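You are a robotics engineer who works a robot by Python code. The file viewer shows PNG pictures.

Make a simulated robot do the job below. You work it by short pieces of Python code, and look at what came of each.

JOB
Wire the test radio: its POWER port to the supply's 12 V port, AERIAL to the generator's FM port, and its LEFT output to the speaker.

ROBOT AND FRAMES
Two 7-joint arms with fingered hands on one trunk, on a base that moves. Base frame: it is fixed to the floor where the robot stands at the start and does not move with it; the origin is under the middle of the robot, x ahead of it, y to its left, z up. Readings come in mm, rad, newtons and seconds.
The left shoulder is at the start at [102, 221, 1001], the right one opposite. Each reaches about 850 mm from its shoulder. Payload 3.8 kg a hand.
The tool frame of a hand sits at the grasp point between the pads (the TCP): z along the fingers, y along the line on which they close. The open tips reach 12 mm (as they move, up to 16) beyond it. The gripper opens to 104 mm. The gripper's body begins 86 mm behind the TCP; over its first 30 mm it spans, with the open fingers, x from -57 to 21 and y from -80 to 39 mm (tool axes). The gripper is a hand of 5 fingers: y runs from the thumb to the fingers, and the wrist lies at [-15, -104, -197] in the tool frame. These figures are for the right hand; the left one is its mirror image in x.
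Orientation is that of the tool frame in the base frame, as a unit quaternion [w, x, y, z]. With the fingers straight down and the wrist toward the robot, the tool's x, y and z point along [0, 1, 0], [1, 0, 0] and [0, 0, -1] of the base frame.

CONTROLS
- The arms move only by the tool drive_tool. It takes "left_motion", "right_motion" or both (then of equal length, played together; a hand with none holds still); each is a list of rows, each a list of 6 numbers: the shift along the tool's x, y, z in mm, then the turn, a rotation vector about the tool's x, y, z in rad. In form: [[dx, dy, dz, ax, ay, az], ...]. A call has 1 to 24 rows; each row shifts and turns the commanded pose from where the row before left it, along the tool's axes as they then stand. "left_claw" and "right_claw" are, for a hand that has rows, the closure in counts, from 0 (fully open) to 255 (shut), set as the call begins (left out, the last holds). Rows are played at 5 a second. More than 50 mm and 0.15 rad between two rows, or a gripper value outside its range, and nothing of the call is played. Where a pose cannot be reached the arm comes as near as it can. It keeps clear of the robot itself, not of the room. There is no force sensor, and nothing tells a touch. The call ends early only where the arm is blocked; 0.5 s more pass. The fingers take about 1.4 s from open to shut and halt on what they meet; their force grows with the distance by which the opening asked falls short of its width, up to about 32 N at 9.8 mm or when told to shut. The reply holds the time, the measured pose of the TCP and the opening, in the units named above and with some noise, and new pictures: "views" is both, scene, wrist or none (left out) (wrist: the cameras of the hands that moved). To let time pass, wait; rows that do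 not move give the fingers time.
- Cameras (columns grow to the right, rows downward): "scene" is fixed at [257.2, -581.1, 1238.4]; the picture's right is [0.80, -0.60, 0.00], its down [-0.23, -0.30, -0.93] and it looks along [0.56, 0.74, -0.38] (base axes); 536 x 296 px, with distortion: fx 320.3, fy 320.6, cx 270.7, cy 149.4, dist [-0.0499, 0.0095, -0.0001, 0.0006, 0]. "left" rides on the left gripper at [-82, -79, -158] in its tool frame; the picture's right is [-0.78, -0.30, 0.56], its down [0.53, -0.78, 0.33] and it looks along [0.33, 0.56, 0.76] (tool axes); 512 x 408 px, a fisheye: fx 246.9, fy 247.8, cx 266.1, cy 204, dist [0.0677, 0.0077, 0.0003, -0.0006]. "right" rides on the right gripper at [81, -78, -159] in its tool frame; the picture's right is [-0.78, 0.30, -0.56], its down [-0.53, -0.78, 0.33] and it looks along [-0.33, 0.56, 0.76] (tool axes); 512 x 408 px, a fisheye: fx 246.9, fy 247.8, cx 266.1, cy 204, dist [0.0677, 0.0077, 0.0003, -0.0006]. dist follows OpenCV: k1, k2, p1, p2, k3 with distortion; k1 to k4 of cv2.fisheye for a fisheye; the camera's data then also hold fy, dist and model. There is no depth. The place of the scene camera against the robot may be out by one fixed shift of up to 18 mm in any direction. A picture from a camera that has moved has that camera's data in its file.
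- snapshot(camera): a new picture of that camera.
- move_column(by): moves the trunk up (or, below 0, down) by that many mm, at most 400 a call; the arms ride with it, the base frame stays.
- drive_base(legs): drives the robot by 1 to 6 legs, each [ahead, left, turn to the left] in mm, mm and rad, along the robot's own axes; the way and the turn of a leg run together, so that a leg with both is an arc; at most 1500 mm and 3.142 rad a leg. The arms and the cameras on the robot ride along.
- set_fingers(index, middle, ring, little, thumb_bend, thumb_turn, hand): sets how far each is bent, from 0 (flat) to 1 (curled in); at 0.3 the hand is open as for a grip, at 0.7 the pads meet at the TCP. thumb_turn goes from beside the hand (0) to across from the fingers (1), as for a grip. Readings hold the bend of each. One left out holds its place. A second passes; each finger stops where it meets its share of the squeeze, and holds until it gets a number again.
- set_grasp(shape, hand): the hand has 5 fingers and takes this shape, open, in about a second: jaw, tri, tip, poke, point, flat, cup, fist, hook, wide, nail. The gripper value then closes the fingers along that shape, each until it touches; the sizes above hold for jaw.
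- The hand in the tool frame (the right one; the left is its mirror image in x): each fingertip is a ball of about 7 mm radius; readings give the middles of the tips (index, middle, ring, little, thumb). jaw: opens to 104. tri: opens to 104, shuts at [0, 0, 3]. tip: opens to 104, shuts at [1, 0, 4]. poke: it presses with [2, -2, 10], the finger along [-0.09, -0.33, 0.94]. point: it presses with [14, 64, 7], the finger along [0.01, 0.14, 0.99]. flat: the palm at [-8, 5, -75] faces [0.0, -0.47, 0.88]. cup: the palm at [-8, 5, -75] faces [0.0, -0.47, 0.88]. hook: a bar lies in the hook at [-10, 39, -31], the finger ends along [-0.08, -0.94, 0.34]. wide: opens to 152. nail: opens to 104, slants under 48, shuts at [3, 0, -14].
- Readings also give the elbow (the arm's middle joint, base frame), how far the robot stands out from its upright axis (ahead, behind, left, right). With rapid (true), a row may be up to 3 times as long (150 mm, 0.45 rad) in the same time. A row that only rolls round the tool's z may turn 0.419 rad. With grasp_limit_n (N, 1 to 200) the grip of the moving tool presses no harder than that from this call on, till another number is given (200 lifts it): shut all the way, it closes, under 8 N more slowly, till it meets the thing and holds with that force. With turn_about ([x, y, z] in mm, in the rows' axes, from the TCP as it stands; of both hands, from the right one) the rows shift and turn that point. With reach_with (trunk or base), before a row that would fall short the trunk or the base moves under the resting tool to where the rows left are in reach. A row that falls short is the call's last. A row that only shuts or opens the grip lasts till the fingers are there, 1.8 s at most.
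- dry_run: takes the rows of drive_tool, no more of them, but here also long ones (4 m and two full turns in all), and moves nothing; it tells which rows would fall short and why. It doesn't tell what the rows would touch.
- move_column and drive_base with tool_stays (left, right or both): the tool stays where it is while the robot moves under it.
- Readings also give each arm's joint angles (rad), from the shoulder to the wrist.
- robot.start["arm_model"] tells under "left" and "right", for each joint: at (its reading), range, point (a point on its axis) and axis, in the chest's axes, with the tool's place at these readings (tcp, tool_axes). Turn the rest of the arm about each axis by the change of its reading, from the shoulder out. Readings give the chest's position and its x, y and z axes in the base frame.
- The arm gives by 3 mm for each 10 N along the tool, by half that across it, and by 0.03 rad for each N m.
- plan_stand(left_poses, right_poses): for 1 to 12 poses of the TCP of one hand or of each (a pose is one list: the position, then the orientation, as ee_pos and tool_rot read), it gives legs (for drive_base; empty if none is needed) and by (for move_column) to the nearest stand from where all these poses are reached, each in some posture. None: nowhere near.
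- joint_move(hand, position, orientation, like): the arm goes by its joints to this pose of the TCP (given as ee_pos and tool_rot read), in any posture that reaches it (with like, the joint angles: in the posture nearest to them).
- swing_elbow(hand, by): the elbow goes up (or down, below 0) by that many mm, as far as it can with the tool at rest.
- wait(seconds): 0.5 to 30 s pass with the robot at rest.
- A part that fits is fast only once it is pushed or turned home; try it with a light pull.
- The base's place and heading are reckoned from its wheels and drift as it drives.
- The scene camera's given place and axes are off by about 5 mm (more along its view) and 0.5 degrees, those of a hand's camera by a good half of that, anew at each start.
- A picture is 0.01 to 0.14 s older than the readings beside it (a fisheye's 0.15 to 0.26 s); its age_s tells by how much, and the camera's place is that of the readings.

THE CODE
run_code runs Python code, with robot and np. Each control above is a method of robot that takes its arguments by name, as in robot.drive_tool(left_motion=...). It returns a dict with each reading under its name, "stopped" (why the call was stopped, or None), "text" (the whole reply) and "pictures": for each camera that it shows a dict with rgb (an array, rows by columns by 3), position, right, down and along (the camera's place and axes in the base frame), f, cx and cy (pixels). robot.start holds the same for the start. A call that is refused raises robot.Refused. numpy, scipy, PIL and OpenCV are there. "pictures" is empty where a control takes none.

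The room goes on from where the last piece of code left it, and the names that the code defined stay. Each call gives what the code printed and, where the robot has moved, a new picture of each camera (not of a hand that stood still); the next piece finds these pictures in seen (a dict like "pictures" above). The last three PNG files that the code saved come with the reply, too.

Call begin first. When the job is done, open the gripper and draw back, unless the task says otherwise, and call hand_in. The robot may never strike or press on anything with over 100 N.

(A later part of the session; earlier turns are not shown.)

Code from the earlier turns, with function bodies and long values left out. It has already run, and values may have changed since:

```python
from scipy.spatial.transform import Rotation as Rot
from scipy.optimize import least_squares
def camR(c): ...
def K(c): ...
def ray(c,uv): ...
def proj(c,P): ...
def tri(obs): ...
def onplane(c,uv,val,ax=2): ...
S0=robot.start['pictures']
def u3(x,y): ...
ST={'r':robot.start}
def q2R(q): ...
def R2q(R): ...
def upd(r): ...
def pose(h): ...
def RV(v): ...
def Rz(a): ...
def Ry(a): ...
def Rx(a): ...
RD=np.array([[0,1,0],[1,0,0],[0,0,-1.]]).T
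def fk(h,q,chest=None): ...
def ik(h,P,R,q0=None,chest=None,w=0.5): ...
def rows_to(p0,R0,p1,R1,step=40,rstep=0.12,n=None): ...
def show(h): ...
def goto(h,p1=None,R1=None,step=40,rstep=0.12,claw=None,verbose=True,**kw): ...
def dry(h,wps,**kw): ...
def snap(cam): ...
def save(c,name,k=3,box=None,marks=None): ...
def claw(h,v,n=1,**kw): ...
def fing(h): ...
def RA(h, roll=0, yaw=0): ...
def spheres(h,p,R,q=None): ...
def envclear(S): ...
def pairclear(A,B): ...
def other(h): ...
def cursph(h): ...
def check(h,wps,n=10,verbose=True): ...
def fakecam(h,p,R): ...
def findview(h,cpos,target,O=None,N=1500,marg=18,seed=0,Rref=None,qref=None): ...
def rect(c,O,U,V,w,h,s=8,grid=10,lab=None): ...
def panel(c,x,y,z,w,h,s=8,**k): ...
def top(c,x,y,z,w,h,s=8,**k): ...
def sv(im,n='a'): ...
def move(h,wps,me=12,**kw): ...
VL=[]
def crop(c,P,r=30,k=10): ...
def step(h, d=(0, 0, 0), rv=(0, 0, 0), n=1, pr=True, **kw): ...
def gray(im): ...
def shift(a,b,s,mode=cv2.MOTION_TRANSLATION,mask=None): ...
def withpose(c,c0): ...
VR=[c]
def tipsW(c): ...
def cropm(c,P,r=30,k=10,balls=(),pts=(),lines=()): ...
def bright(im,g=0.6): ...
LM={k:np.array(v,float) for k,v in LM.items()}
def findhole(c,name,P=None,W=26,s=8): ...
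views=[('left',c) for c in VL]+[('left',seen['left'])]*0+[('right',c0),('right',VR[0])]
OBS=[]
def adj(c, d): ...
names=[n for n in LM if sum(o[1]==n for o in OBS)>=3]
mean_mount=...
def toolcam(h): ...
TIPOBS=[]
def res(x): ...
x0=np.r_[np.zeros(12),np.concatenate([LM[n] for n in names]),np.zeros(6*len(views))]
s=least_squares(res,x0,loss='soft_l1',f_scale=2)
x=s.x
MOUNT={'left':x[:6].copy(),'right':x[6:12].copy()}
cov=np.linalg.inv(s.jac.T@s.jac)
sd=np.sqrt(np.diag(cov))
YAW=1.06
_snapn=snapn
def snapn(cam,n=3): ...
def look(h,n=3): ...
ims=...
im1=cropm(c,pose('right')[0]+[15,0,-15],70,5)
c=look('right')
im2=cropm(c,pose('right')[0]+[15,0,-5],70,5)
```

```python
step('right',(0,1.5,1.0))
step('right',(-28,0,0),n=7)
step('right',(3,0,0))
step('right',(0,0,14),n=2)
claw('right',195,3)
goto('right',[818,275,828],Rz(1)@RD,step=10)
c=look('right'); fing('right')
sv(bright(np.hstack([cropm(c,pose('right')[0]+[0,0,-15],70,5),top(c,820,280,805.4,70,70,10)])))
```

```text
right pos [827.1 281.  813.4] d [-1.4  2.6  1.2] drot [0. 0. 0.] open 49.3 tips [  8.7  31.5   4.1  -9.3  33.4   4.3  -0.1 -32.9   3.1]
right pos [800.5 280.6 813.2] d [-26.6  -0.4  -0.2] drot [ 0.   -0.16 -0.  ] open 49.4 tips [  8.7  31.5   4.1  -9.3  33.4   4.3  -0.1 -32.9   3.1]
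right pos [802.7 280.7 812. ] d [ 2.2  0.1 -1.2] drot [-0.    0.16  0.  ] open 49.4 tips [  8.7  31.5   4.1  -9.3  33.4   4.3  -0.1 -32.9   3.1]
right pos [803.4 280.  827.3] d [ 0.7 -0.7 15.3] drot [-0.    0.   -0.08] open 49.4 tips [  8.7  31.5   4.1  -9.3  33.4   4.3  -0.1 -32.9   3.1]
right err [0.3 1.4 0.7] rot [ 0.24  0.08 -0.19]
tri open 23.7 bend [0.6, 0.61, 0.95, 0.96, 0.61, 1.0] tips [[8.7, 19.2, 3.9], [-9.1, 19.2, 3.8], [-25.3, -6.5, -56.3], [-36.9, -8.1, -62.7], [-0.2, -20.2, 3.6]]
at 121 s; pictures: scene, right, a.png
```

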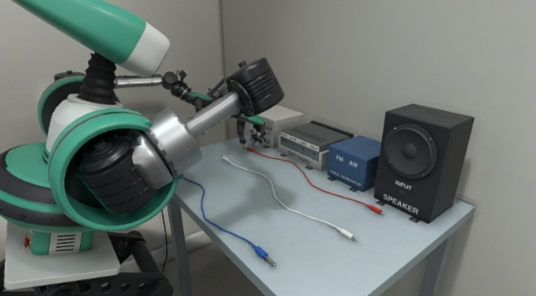

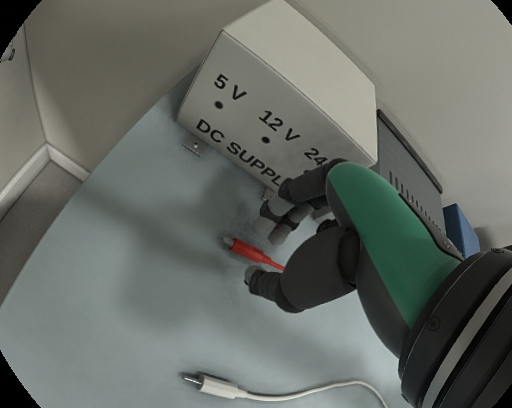

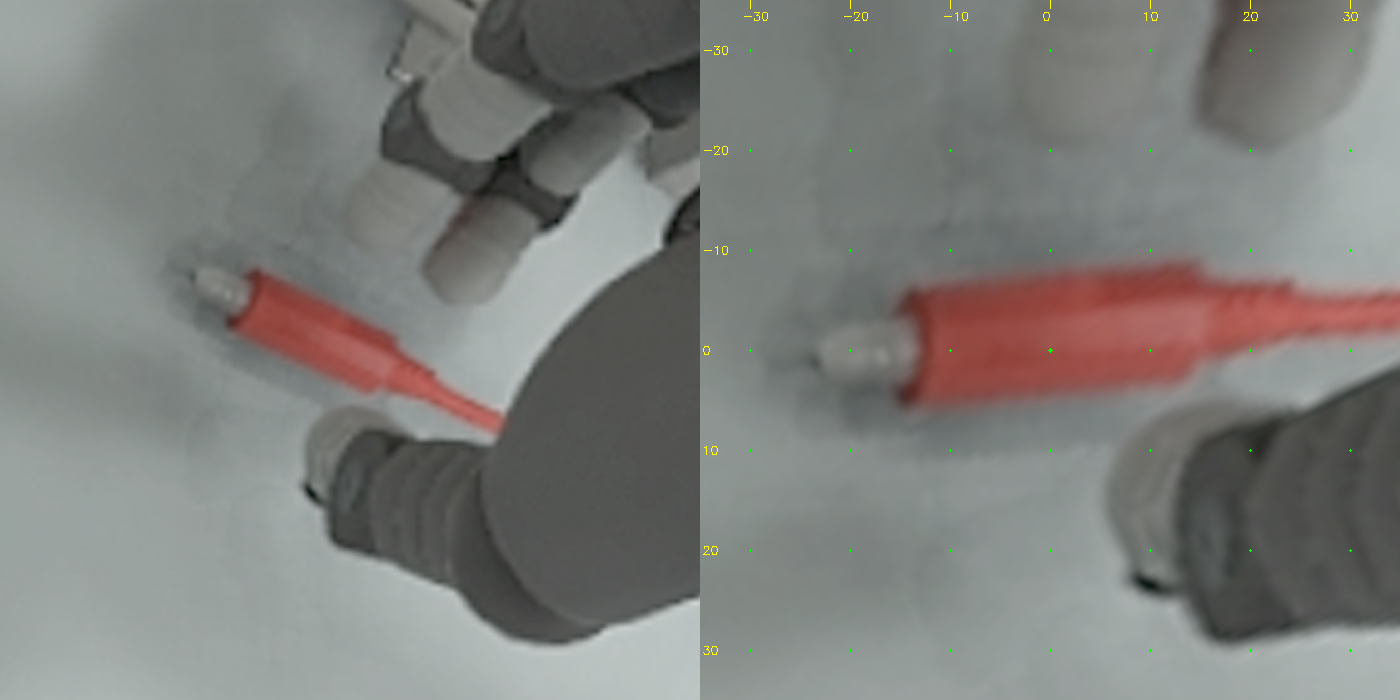

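```python
goto('right',[822.3,274.1,820],Rz(6)@RD,step=6)
goto('right',[822.3,274.1,812.3],Rz(6)@RD,step=4)
c1=look('right'); print(c1['position']-c1['tool'][0],pose('right')[0])
claw('right',255,4,grasp_limit_n=6); fing('right')
c2=look('right'); fing('right'); print(pose('right')[0])
sv(bright(np.hstack([cropm(c,c['tool'][0],45,8) for c in (c1,c2)])))
```

```text
right err [ 1.7 -1.9 -0.6] rot [-0.23 -0.26 -0.09]
right err [-1.9  0.2 -0.4] rot [0.   0.   0.16]
[-85.64  70.81 156.67] [820.4 274.4 811.9]
tri open 8.5 bend [0.68, 0.68, 0.97, 0.97, 0.66, 1.0] tips [[9.0, 9.8, 3.9], [-7.7, 9.4, 3.8], [-25.0, -6.8, -58.5], [-36.0, -7.0, -64.1], [-0.3, -12.5, 3.1]]
tri open 7.3 bend [0.68, 0.68, 0.99, 1.0, 0.66, 1.0] tips [[9.0, 9.8, 3.9], [-9.2, 10.6, 4.4], [-25.5, -7.2, -62.5], [-36.0, -7.0, -66.7], [-0.3, -12.5, 3.1]]
[820.3 274.4 812.2]
at 125 s; pictures: scene, right, a.png
```

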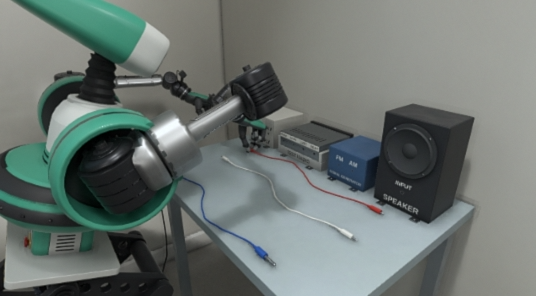

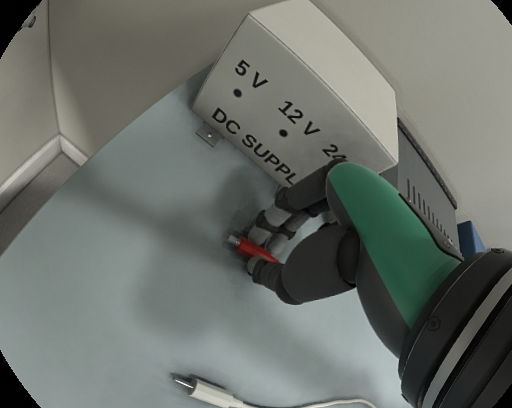

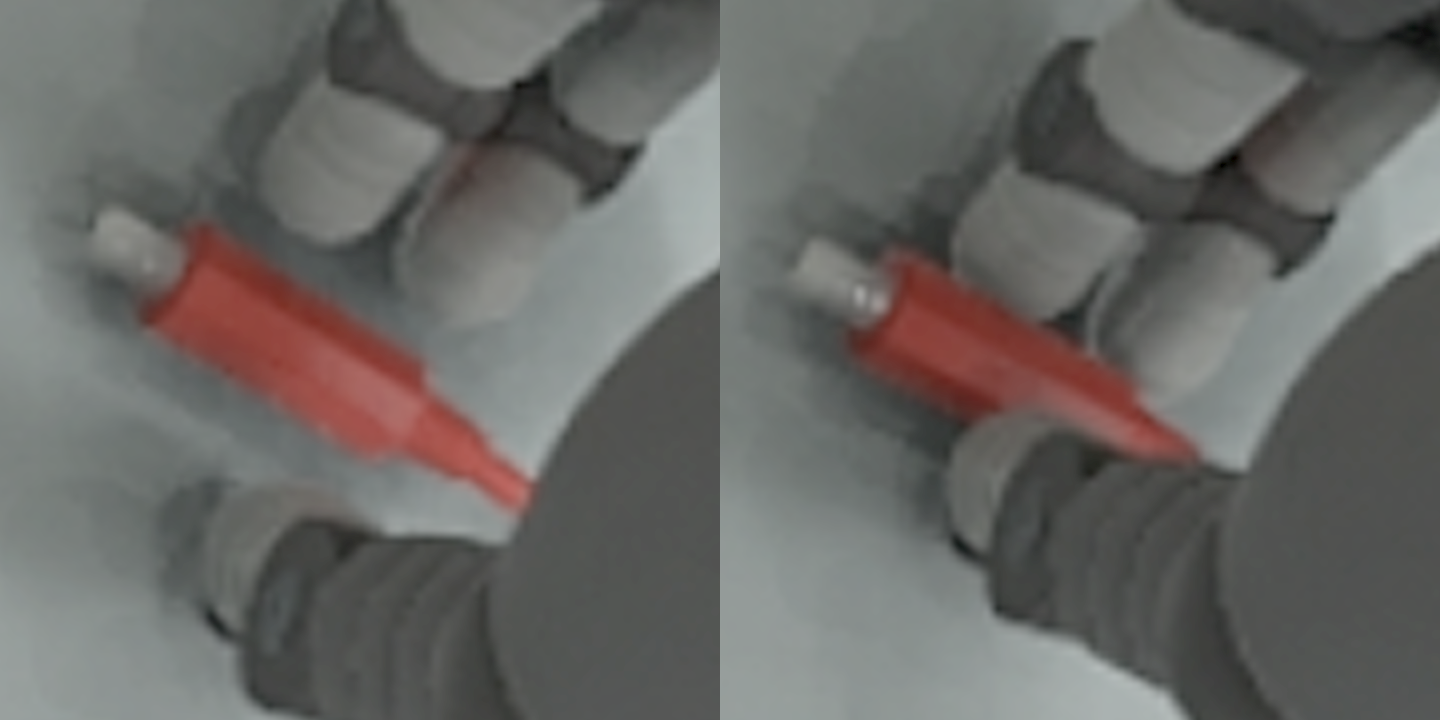

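```python
step('right',(0,0,20),n=4)
c3=look('right'); fing('right')
cl=snapn('left')
sv(bright(np.hstack([cropm(c3,c3['tool'][0],45,8),cropm(cl,c3['tool'][0],45,8)])))
```

```text
right pos [820.6 275.1 832.9] d [ 0.3  0.7 20.7] drot [0. 0. 0.] open 7.3 tips [  9.    9.8   3.9  -9.2  10.6   4.4  -0.3 -12.5   3.1]
tri open 7.3 bend [0.68, 0.68, 1.0, 1.0, 0.66, 1.0] tips [[9.0, 9.8, 3.9], [-9.2, 10.6, 4.4], [-25.6, -4.7, -64.2], [-36.9, -4.7, -70.2], [-0.3, -12.5, 3.1]]
at 127 s; pictures: scene, right, a.png
```

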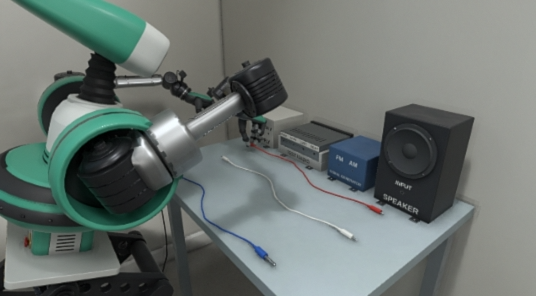

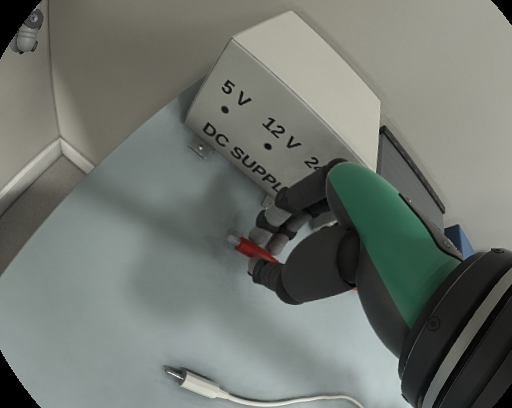

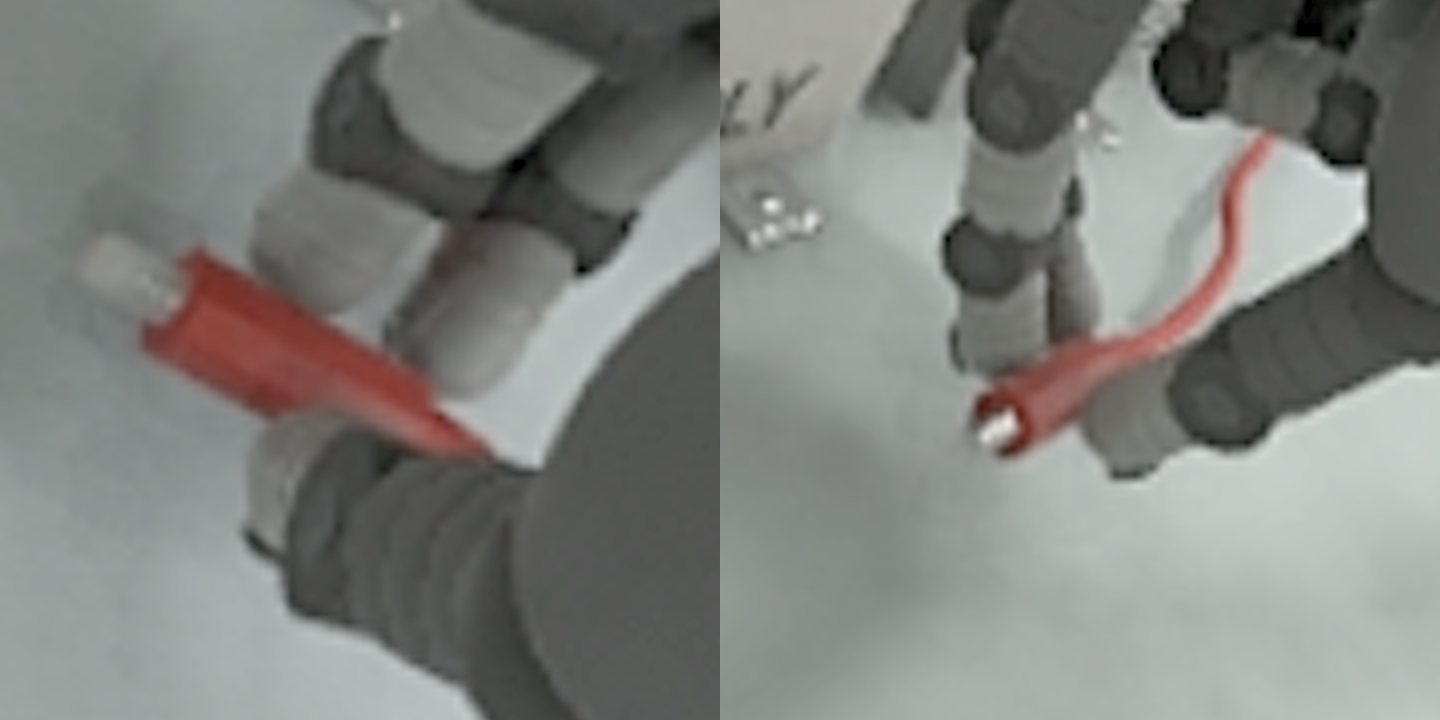

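```python
step('right',(0,0,-16),n=3)
ims=[]
for f in (12,18,25):
    claw('right',255,3,grasp_limit_n=f); c=look('right'); fing('right'); ims.append(cropm(c,c['tool'][0],40,6.5))
    if ST['r']['right_opening']<4: break
sv(bright(np.hstack(ims)))
```

```text
right pos [821.3 275.6 815.7] d [  0.7   0.6 -17.3] drot [0. 0. 0.] open 7.3 tips [  9.    9.8   3.9  -9.2  10.6   4.4  -0.3 -12.5   3.1]
tri open 7.0 bend [0.69, 0.69, 1.0, 1.0, 0.67, 1.0] tips [[7.9, 9.9, 4.1], [-9.4, 9.1, 2.9], [-25.2, -3.5, -64.5], [-36.9, -4.7, -70.2], [-0.1, -12.5, 2.6]]
tri open 4.5 bend [0.69, 0.68, 1.0, 1.0, 0.68, 1.0] tips [[9.8, 7.7, 4.4], [-7.8, 8.8, 3.3], [-25.2, -3.5, -64.5], [-36.9, -4.7, -70.2], [0.3, -11.5, 3.3]]
tri open 0.3 bend [0.7, 0.72, 0.99, 1.0, 0.71, 1.0] tips [[9.4, 4.5, 3.0], [-9.6, 1.4, 1.0], [-24.8, -6.7, -61.7], [-36.9, -7.3, -67.1], [0.8, -2.4, -0.2]]
at 132 s; pictures: scene, right, a.png
```

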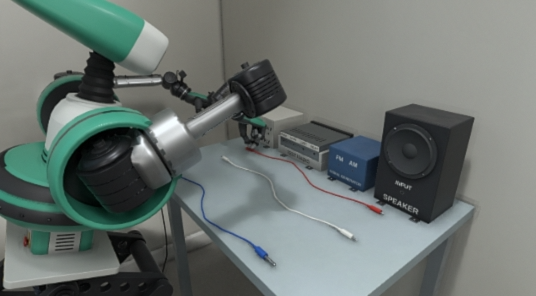

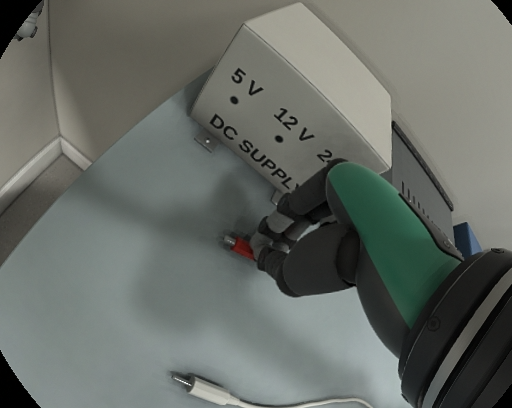

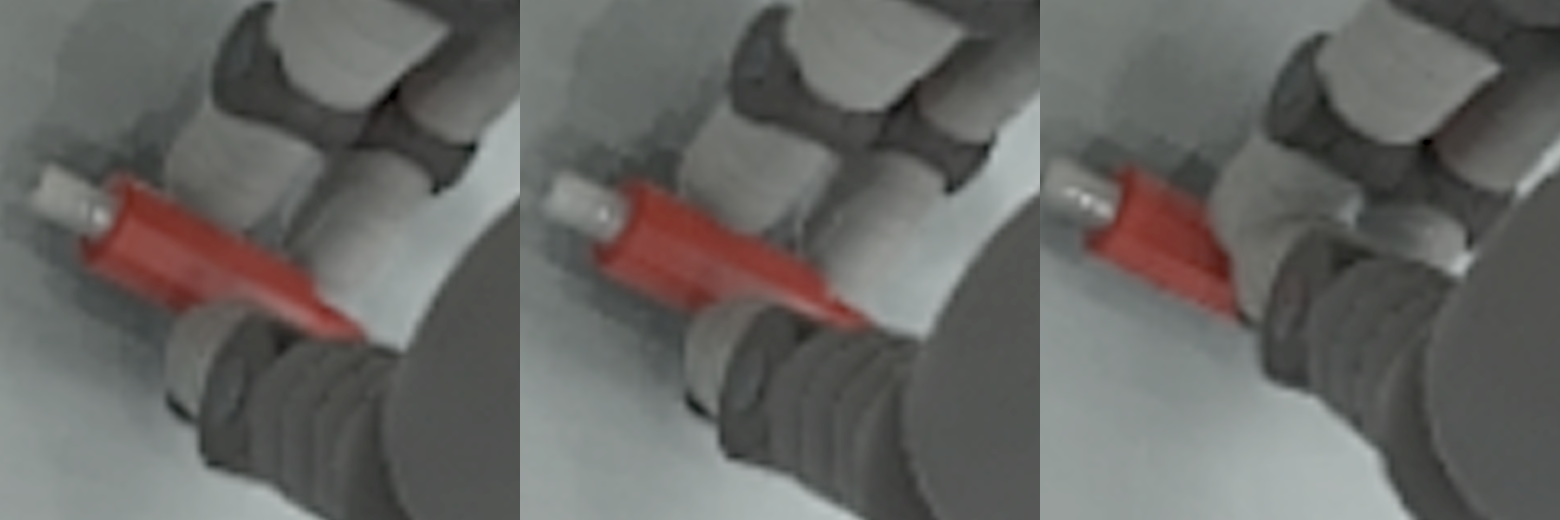

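```python
step('right',(0,0,8),n=2)
claw('right',195,3,grasp_limit_n=7)
goto('right',[821,275,828],Rz(6)@RD,step=10)
c=look('right'); fing('right')
sv(bright(np.hstack([cropm(c,pose('right')[0]+[0,0,-15],70,5),top(c,820,280,805.4,70,70,10)])))
```

```text
right pos [820.  275.7 825.8] d [-1.4  1.4  6.8] drot [-0.01  0.16  0.08] open 0.3 tips [ 9.4  4.5  3.  -9.2  2.3  2.   1.1 -2.9  1.6]
right err [ 0.9 -0.5  0.1] rot [-0.16 -0.01  0.24]
tri open 23.7 bend [0.6, 0.61, 0.95, 0.96, 0.61, 1.0] tips [[7.3, 18.9, 3.8], [-7.9, 20.0, 3.5], [-25.3, -7.1, -57.0], [-36.0, -8.1, -62.0], [0.3, -20.3, 3.8]]
at 135 s; pictures: scene, right, a.png
```

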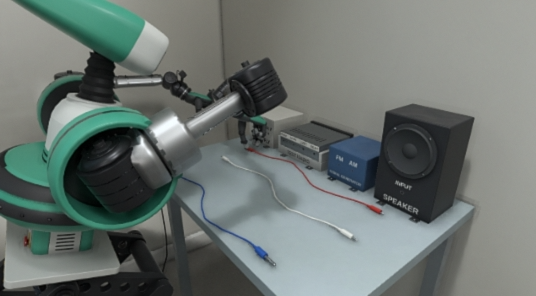

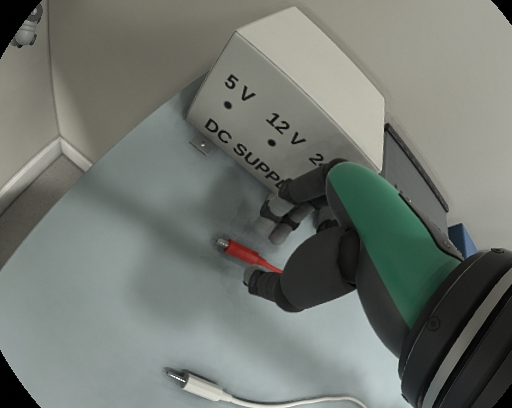

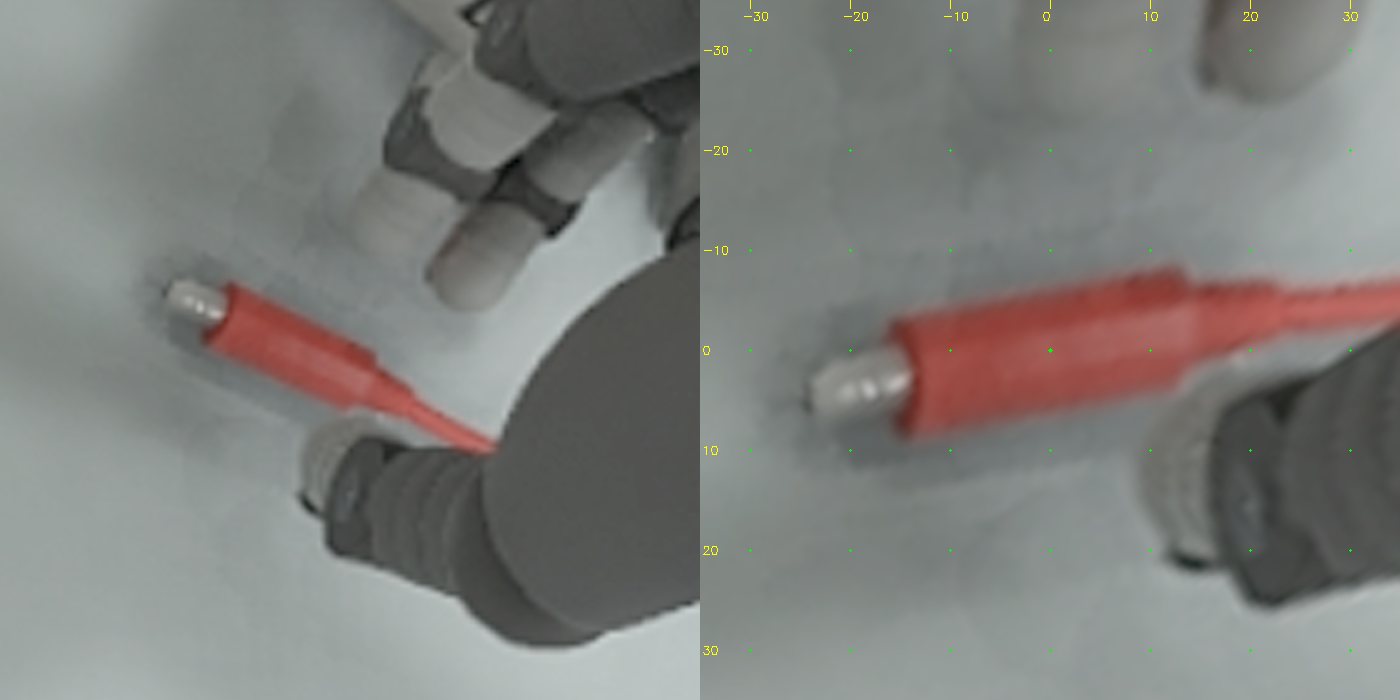

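```python
for y in (319,189):
  for roll in (20,40,55,70):
    R=RA('right',roll,YAW); p=np.array([874,y,850])-7*R[:,2]
    q,e=ik('right',p,R,np.array([2.34,0.3,-1.787,1.2,-1.312,1.799,-0.419])); S=spheres('right',p,R,q)
    print(y,roll,q,round(e,1),'elbow',fk('right',q)[2][3],envclear(S[3:]))
R=RA('right',55,YAW); p=np.array([874,319,850])-7*R[:,2]
dry('right',[([800,280,860],Rz(6)@RD),([800,300,865],Rz(-45)@Ry(-20)@RD),(p-[40,0,0],R),(p,R)])
```

```text
319 20 [ 2.05 -0.4  -1.57  0.52 -1.65  1.81 -0.7 ] 43.4 elbow [ 602.24   64.28 1041.23] -4.746846342615299
319 40 [ 2.04 -0.4  -1.6   0.36 -1.41  1.63 -0.83] 0.4 elbow [ 602.59   64.27 1038.84] -8.18225036604618
319 55 [ 2.02 -0.07 -1.63  0.84 -1.23  1.36 -0.71] 0.0 elbow [ 634.73  -27.38 1037.  ] -7.8496120876791196
319 70 [ 1.91  0.11 -1.54  1.04 -1.2   1.16 -0.74] 0.0 elbow [ 640.73  -81.21 1007.65] -12.794688816610702
189 20 [ 2.17 -0.11 -1.84  0.8  -1.37  1.77 -0.74] 0.0 elbow [ 626.15  -16.27 1072.19] -1.0704244866936747
189 40 [ 2.12  0.18 -1.72  1.1  -1.29  1.54 -0.69] 0.0 elbow [ 633.3  -101.2  1063.68] -0.4734042502878353
189 55 [ 2.04  0.36 -1.64  1.24 -1.23  1.36 -0.73] 0.0 elbow [ 628.45 -151.46 1040.15] -6.474137290752179
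189 70 [ 1.91  0.49 -1.55  1.32 -1.15  1.19 -0.84] 0.0 elbow [ 618.25 -188.72 1007.47] -6.609863688429073
right hand would fall short: row 2, 3 (row 2: joint 2, 6 at its end (1 is at the shoulder); short by 2.0 mm and 0.105 rad; another posture of the arm reaches the last pose; with reach_with the robot looks for a place from which the rows are in reach)
right fingertips at the last pose, as now bent (base frame): [[881.0, 305.0, 836.0], [864.0, 304.0, 835.0], [849.0, 270.0, 891.0], [838.0, 265.0, 896.0], [873.0, 326.0, 868.0]]
at 135 s; pictures: scene
```

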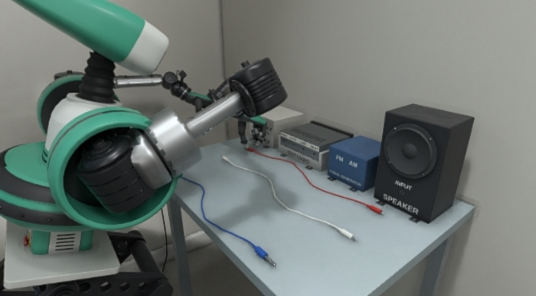

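```python
def fine(h,p,R=None,tol=0.8,n=3):
    for i in range(n):
        p0,R0=pose(h)
        if np.linalg.norm(p0-p)<tol and i>0: break
        goto(h,p,R,step=6,verbose=False)
    print(h,'fine err',pose(h)[0]-p)
yaw=101; d=np.array([np.cos(np.radians(yaw)),np.sin(np.radians(yaw)),0]); sh=np.array([817,294.7,0])
pg=sh-19.5*d; Rg=Rz(yaw-90)@RD
goto('right',pg+[0,0,819],Rg,step=6); fine('right',pg+[0,0,816],Rg,n=2)
step('right',(0,0,811.8-pose('right')[0][2]),n=2)
c1=look('right')
claw('right',255,4,grasp_limit_n=7); c2=look('right'); fing('right')
step('right',(0,0,20),n=4)
c3=look('right'); fing('right')
sv(bright(np.hstack([cropm(c,c['tool'][0],40,6.5) for c in (c1,c2,c3)])))
R55=RA('right',55,YAW)
dry('right',[([790,260,860],Rg),([800,260,865],R55),([840,315,855],R55)])
```

```text
right err [-0.42 -0.16  0.1 ] rot [ 0.22  0.27 -0.45]
right fine err [ 0.48  0.04 -0.6 ]
right pos [818.9 273.8 813.1] d [-2.3 -1.8 -2.3] drot [0. 0. 0.] open 23.7 tips [  7.3  18.9   3.8  -7.9  20.    3.5   0.3 -20.3   3.8]
tri open 3.4 bend [0.67, 0.69, 1.0, 1.0, 0.68, 1.0] tips [[9.0, 9.2, 4.6], [-8.1, 8.4, 2.6], [-24.8, -8.0, -63.5], [-35.9, -8.4, -68.3], [0.1, -10.9, 2.8]]
right pos [819.6 275.4 833.3] d [-0.4  0.6 19.4] drot [0. 0. 0.] open 3.5 tips [ 10.2   8.1   4.3  -8.8   8.1   2.8   0.1 -10.9   2.8]
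tri open 3.5 bend [0.67, 0.69, 1.0, 1.0, 0.68, 1.0] tips [[10.2, 8.1, 4.3], [-8.8, 8.1, 2.8], [-25.8, -4.1, -66.6], [-37.3, -5.1, -71.4], [0.1, -10.9, 2.8]]
every row is in reach
right fingertips at the last pose, as now bent (base frame): [[849.0, 314.0, 845.0], [831.0, 312.0, 845.0], [816.0, 262.0, 895.0], [804.0, 258.0, 899.0], [840.0, 323.0, 861.0]]
at 142 s; pictures: scene, right, a.png
```

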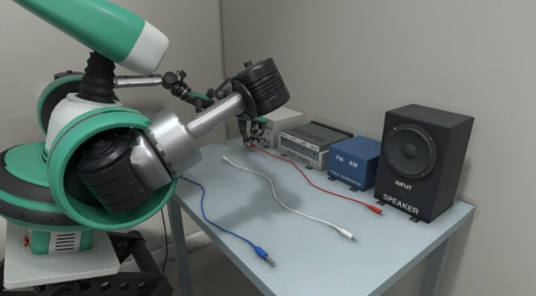

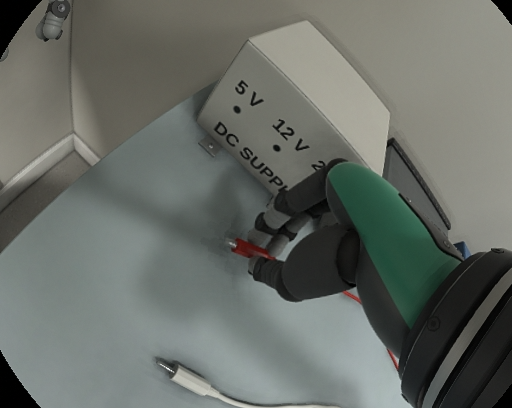

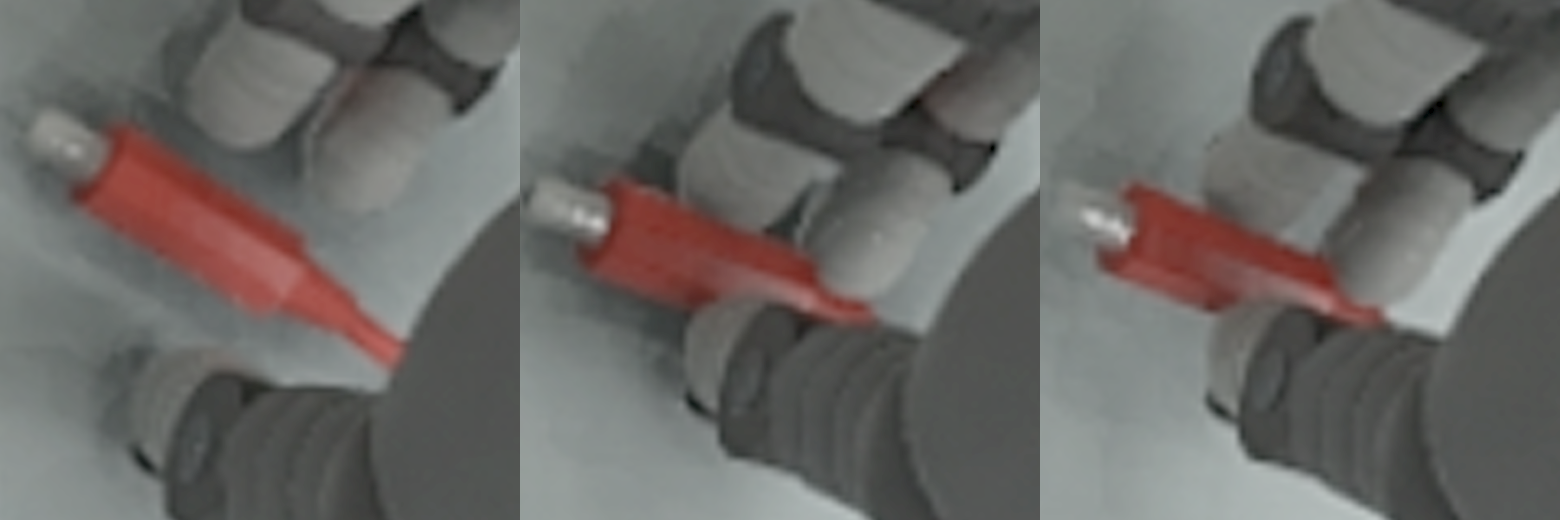

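```python
def intool(c):
    t=adj(toolcam(c['h']),MOUNT[c['h']]); t['rgb']=c['rgb']; t['h']=c['h']; return t
def toolview(c,z=7.4,w=70,h=44,s=10,x0=5):
    # plug direction (index side) points left in the picture; fingers up
    sg=1 if c['h']=='right' else -1
    return rect(intool(c),(sg*x0,0,z),(-sg,0,0),(0,-1,0),w,h,s,grid=5)
step('right',(0,0,-20),n=4)
claw('right',200,3)
step('right',(0,0,-1.5))
c1=look('right'); fing('right'); print(pose('right')[0])
sv(bright(np.hstack([toolview(c1,x0=0),toolview(c3,x0=0)])))
```

```text
right pos [822.2 275.  818.9] d [  2.3  -0.3 -14.3] drot [ 0.57 -0.03 -0.25] open 0.1 tips [ 9.2  4.9  4.5 -9.   5.5  1.6  0.3 -5.6  1.7]
right pos [820.3 274.4 812. ] d [ 0.2  0.1 -0.2] drot [0. 0. 0.] open 23.0 tips [  7.9  17.9   4.3  -8.5  17.9   3.7  -0.3 -20.3   3.8]
tri open 23.1 bend [0.61, 0.61, 0.95, 0.96, 0.61, 1.0] tips [[9.0, 17.8, 4.6], [-8.1, 19.0, 4.3], [-24.8, -7.0, -55.9], [-37.0, -8.4, -62.1], [0.5, -19.2, 2.8]]
[820.2 274.3 812. ]
at 147 s; pictures: scene, right, a.png
```

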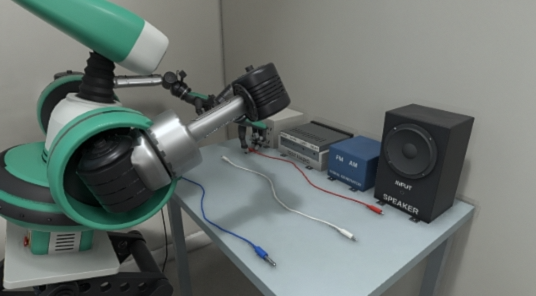

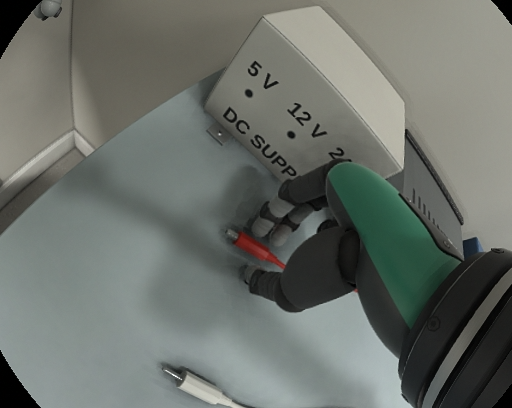

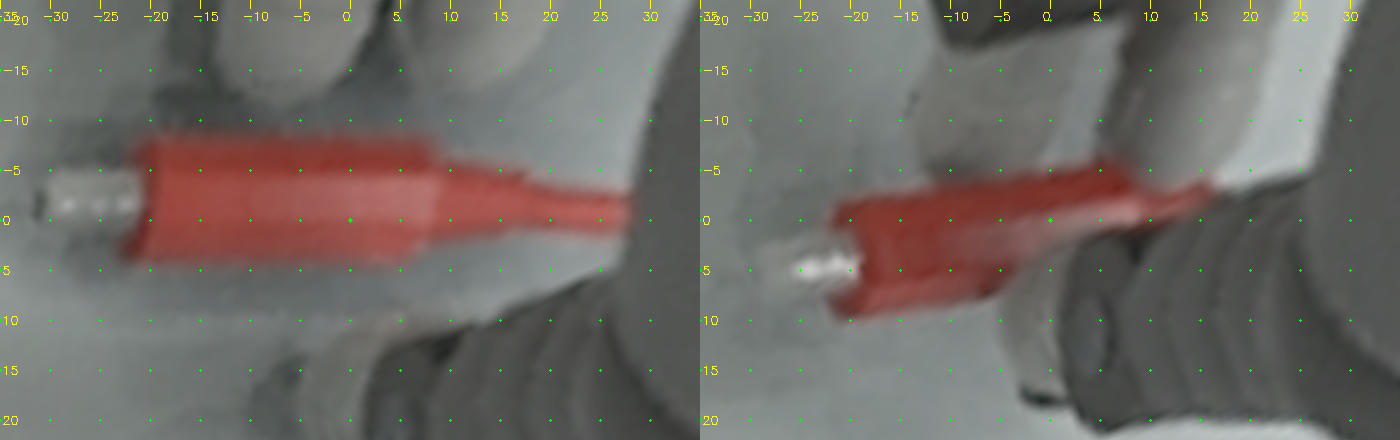

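```python
p0,R0=pose('right')
step('right',(0,0,45),n=3)
upd(robot.set_grasp(shape='nail',hand='right')); claw('right',200,4,grasp_limit_n=5); fing('right')
tips=np.array(ST['r']['right_fingertips']); mid=(tips[0]+tips[4])/2; print(mid)
# plug: shoulder at tool (21.5,2) of the former pose; pinch 17 mm behind it
G=p0+R0@np.array([21.5-17,2,0]); 
pg=G-R0@np.array([mid[0],mid[1],0]); 
goto('right',[pg[0],pg[1],812],R0,step=12); fine('right',np.array([pg[0],pg[1],799]),R0,n=2)
c1=look('right'); cl=snapn('left')
sv(bright(np.hstack([cropm(c1,c1['tool'][0]+[0,0,8],45,8),cropm(cl,c1['tool'][0]+[0,0,8],45,8)])))
```

```text
right pos [820.6 275.3 855.9] d [ 0.4  1.  43.9] drot [ 0.09 -0.07 -0.16] open 22.9 tips [  8.1  17.7   3.9  -8.1  19.    4.3   0.5 -19.2   2.8]
nail open 23.2 bend [0.72, 0.93, 0.95, 0.96, 0.5, 1.0] tips [[2.8, 18.9, -13.9], [-8.7, -4.2, -48.1], [-24.8, -7.0, -55.9], [-36.4, -8.2, -62.2], [2.2, -19.2, -14.7]]
[  2.5   -0.15 -14.3 ]
right err [-1.73 -0.97 -0.7 ] rot [0. 0. 0.]
right fine err [1.67 0.73 0.9 ]
at 154 s; pictures: scene, right, a.png
```

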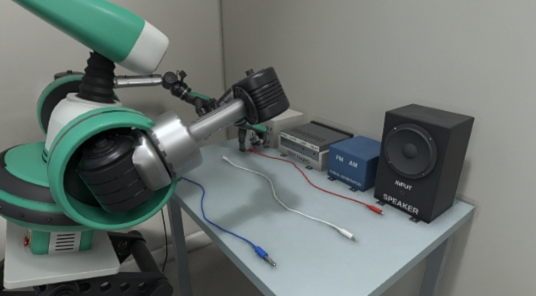

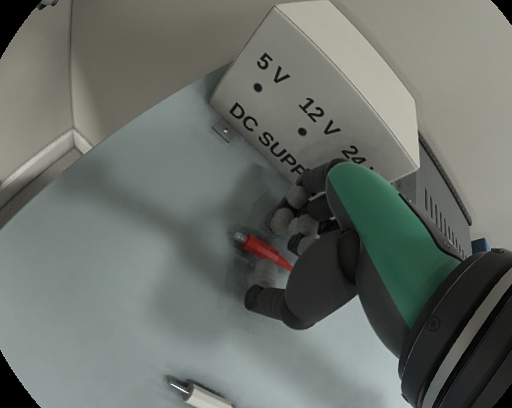

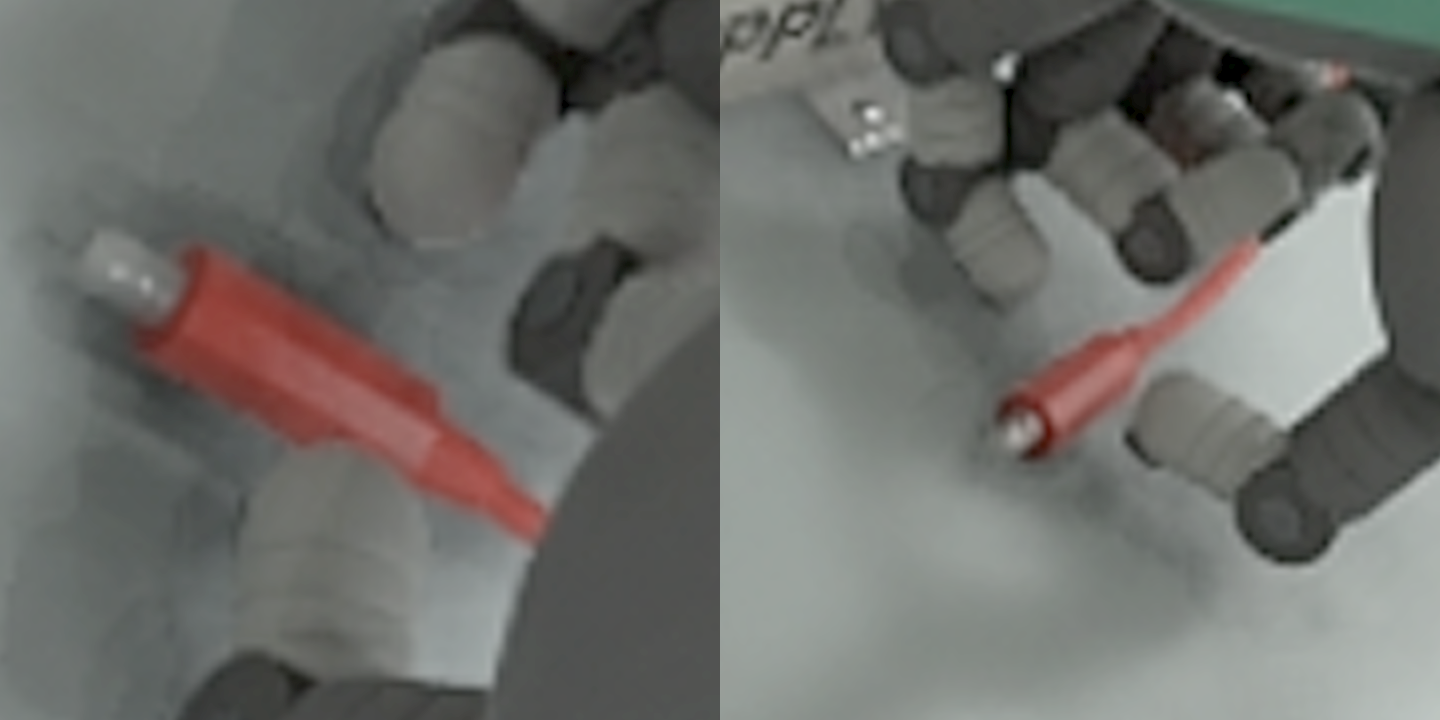

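```python
z0=pose('right')[0][2]
for i in range(6):
    step('right',(0,0,-1.5))
    if pose('right')[0][2]-(z0-1.5*(i+1))>2.2: break
claw('right',255,5,grasp_limit_n=5); c2=look('right'); fing('right')
step('right',(0,0,16),n=2)
c3=look('right'); fing('right'); cl=snapn('left')
sv(bright(np.hstack([cropm(c,c['tool'][0]+[0,0,10],40,6.5) for c in (c2,c3)]+[cropm(cl,c3['tool'][0]+[0,0,10],30,260/30)])))
```

```text
right pos [823.7 277.9 797.2] d [ 0.   0.4 -2.4] drot [ 0.   -0.    0.16] open 23.2 tips [  2.8  18.9 -13.9  -8.7  -4.2 -48.1   2.2 -19.2 -14.7]
right pos [822.8 277.8 796.7] d [-0.9 -0.1 -0.5] drot [-0.    0.   -0.16] open 23.2 tips [  2.8  18.9 -13.9  -8.7  -4.2 -48.1   2.2 -19.2 -14.7]
right pos [823.7 278.1 793.4] d [ 0.9  0.3 -3.3] drot [-0.09  0.07  0.  ] open 23.2 tips [  2.8  18.9 -13.9  -8.7  -4.2 -48.1   2.2 -19.2 -14.7]
right pos [824.2 278.2 792.9] d [ 0.5  0.1 -0.5] drot [ 0.09 -0.07 -0.  ] open 23.2 tips [  2.8  18.9 -13.9  -8.7  -4.2 -48.1   2.2 -19.2 -14.7]
right pos [823.4 278.1 793.1] d [-0.8 -0.1  0.2] drot [ 0.09 -0.07 -0.  ] open 23.8 tips [  2.8  18.9 -13.9  -8.7  -4.2 -48.1   2.2 -19.2 -14.7]
right pos [823.9 278.2 793.7] d [0.5 0.1 0.6] drot [ 0.1  -0.23 -0.  ] open 22.9 tips [  3.   18.2 -14.3  -8.7  -4.2 -48.1   2.2 -19.2 -14.7]
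nail open 9.4 bend [0.75, 0.99, 1.0, 1.0, 0.5, 1.0] tips [[4.0, 9.8, -14.7], [-8.8, -3.3, -57.6], [-25.4, -5.6, -63.2], [-36.3, -6.4, -68.5], [2.7, -13.4, -14.8]]
right pos [821.8 277.6 806.2] d [-2.  -1.  12.6] drot [-0.09  0.07  0.16] open 7.8 tips [  3.9  10.3 -14.4  -8.8  -3.3 -57.6   3.1 -13.6 -15.2]
nail open 7.8 bend [0.75, 1.0, 1.0, 1.0, 0.5, 1.0] tips [[3.9, 10.3, -14.4], [-8.8, -3.3, -57.6], [-25.5, -4.1, -64.3], [-36.8, -5.4, -68.6], [3.1, -13.6, -15.2]]
at 161 s; pictures: scene, right, a.png
```

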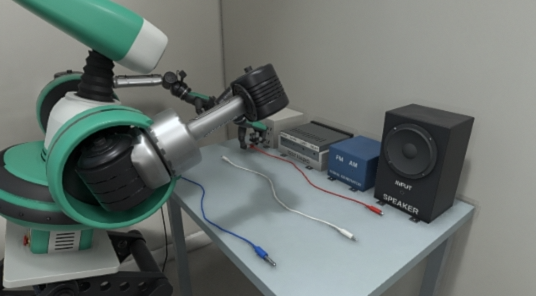

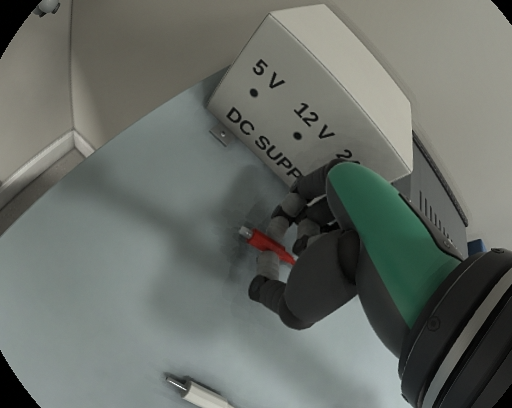

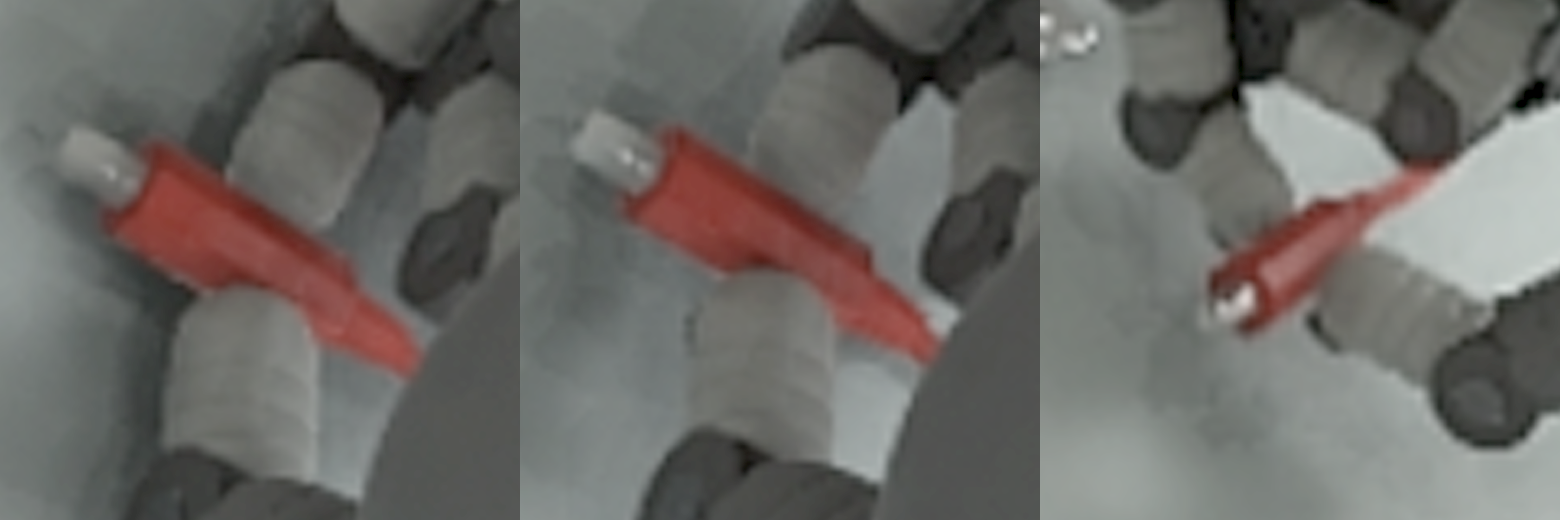

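```python
step('right',(0,0,-6),n=2)
ims=[];ims2=[]
for f in (8,12,16):
    claw('right',255,3,grasp_limit_n=f); upd(robot.wait(seconds=1.5)); c=look('right'); fing('right'); ims.append(cropm(c,c['tool'][0]+[0,0,10],40,6.5)); ims2.append(cropm(snapn('left'),c['tool'][0]+[0,0,12],26,10)[100:420])
    if ST['r']['right_opening']<5: break
sv(bright(np.vstack([np.hstack(ims)[60:420],np.hstack(ims2)])))
```

```text
right pos [824.3 277.3 799.3] d [ 2.1 -0.1 -6.8] drot [0. 0. 0.] open 7.8 tips [  3.9  10.3 -14.4  -8.8  -3.3 -57.6   3.1 -13.6 -15.2]
nail open 7.1 bend [0.75, 1.0, 1.0, 1.0, 0.5, 1.0] tips [[2.9, 9.2, -13.9], [-8.5, -2.4, -58.9], [-25.7, -4.3, -64.3], [-37.3, -5.6, -69.9], [3.6, -12.2, -14.9]]
nail open 6.0 bend [0.75, 1.0, 1.0, 1.0, 0.5, 1.0] tips [[2.9, 9.2, -13.9], [-8.5, -2.4, -58.9], [-25.7, -4.3, -64.3], [-37.3, -5.6, -69.9], [2.8, -11.8, -14.6]]
nail open 5.4 bend [0.75, 1.0, 1.0, 1.0, 0.5, 1.0] tips [[2.9, 9.2, -13.9], [-8.5, -2.4, -58.9], [-25.7, -4.3, -64.3], [-37.3, -5.6, -69.9], [2.3, -12.0, -14.7]]
at 170 s; pictures: scene, right, a.png
```

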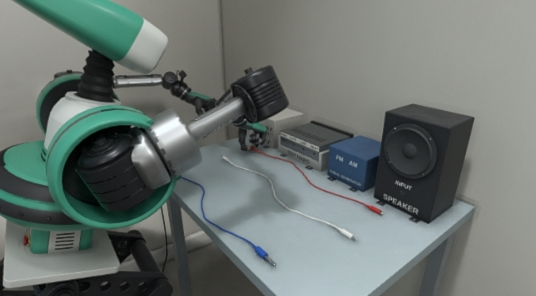

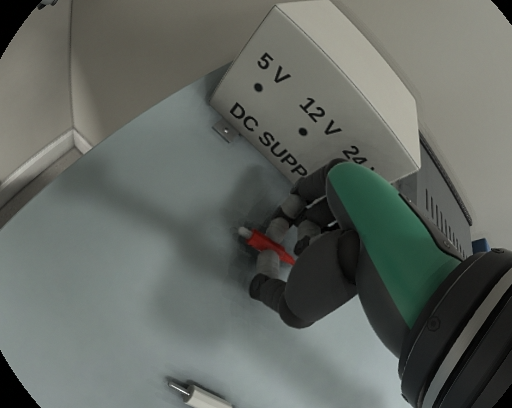

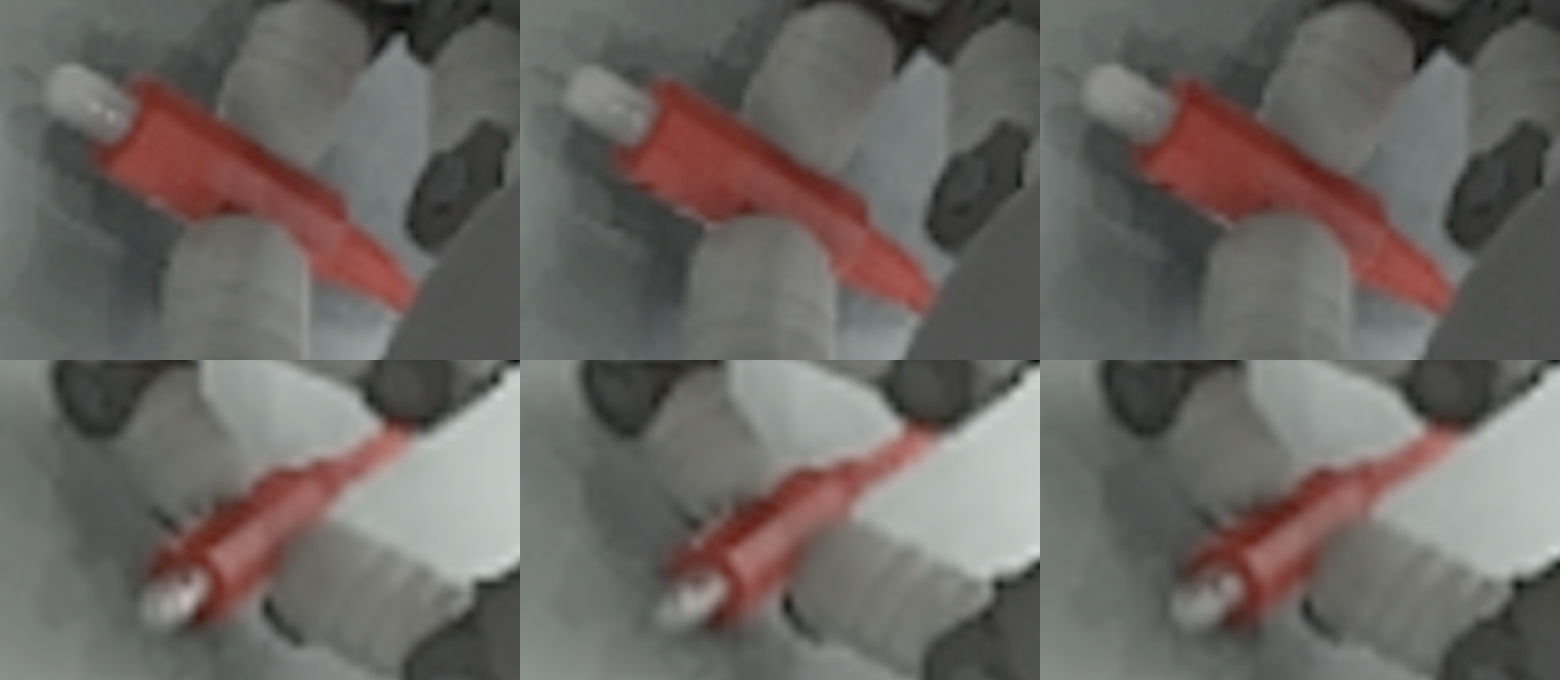

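```python
claw('right',255,2,grasp_limit_n=12)
step('right',(0,0,40),n=5)
ca=look('right')
goto('right',[790,265,850],None,step=15)
goto('right',[800,270,850],R55,step=15,rstep=0.08)
cb=look('right'); fing('right'); show('right')
sv(bright(np.hstack([toolview(c,z=-13) for c in (ca,cb)])))
```

```text
right pos [824.9 278.3 840.5] d [ 0.6  0.9 41.2] drot [0. 0. 0.] open 5.8 tips [  2.9   9.2 -13.9  -8.5  -2.4 -58.9   2.3 -12.  -14.7]
right err [-3.5 -0.5 -0.8] rot [-0.    0.   -0.16]
right err [ 3.5 -0.9  0.5] rot [-0.49  0.18  0.33]
nail open 6.1 bend [0.75, 1.0, 1.0, 1.0, 0.5, 1.0] tips [[2.9, 9.2, -13.9], [-8.5, -2.4, -58.9], [-25.7, -4.3, -64.3], [-37.3, -5.6, -69.9], [1.4, -11.3, -15.2]]
right pos [803.4 269.3 850.4] x [ 1.    0.03 -0.  ] y [ 0.01 -0.58 -0.81] z [-0.02  0.81 -0.58] open 6.1 
   q [2.087, 0.25, -1.674, 1.426, -1.246, 1.267, -0.457] elbow [636.5, -121.5, 1053.4] t 180.7
at 181 s; pictures: scene, right, a.png
```

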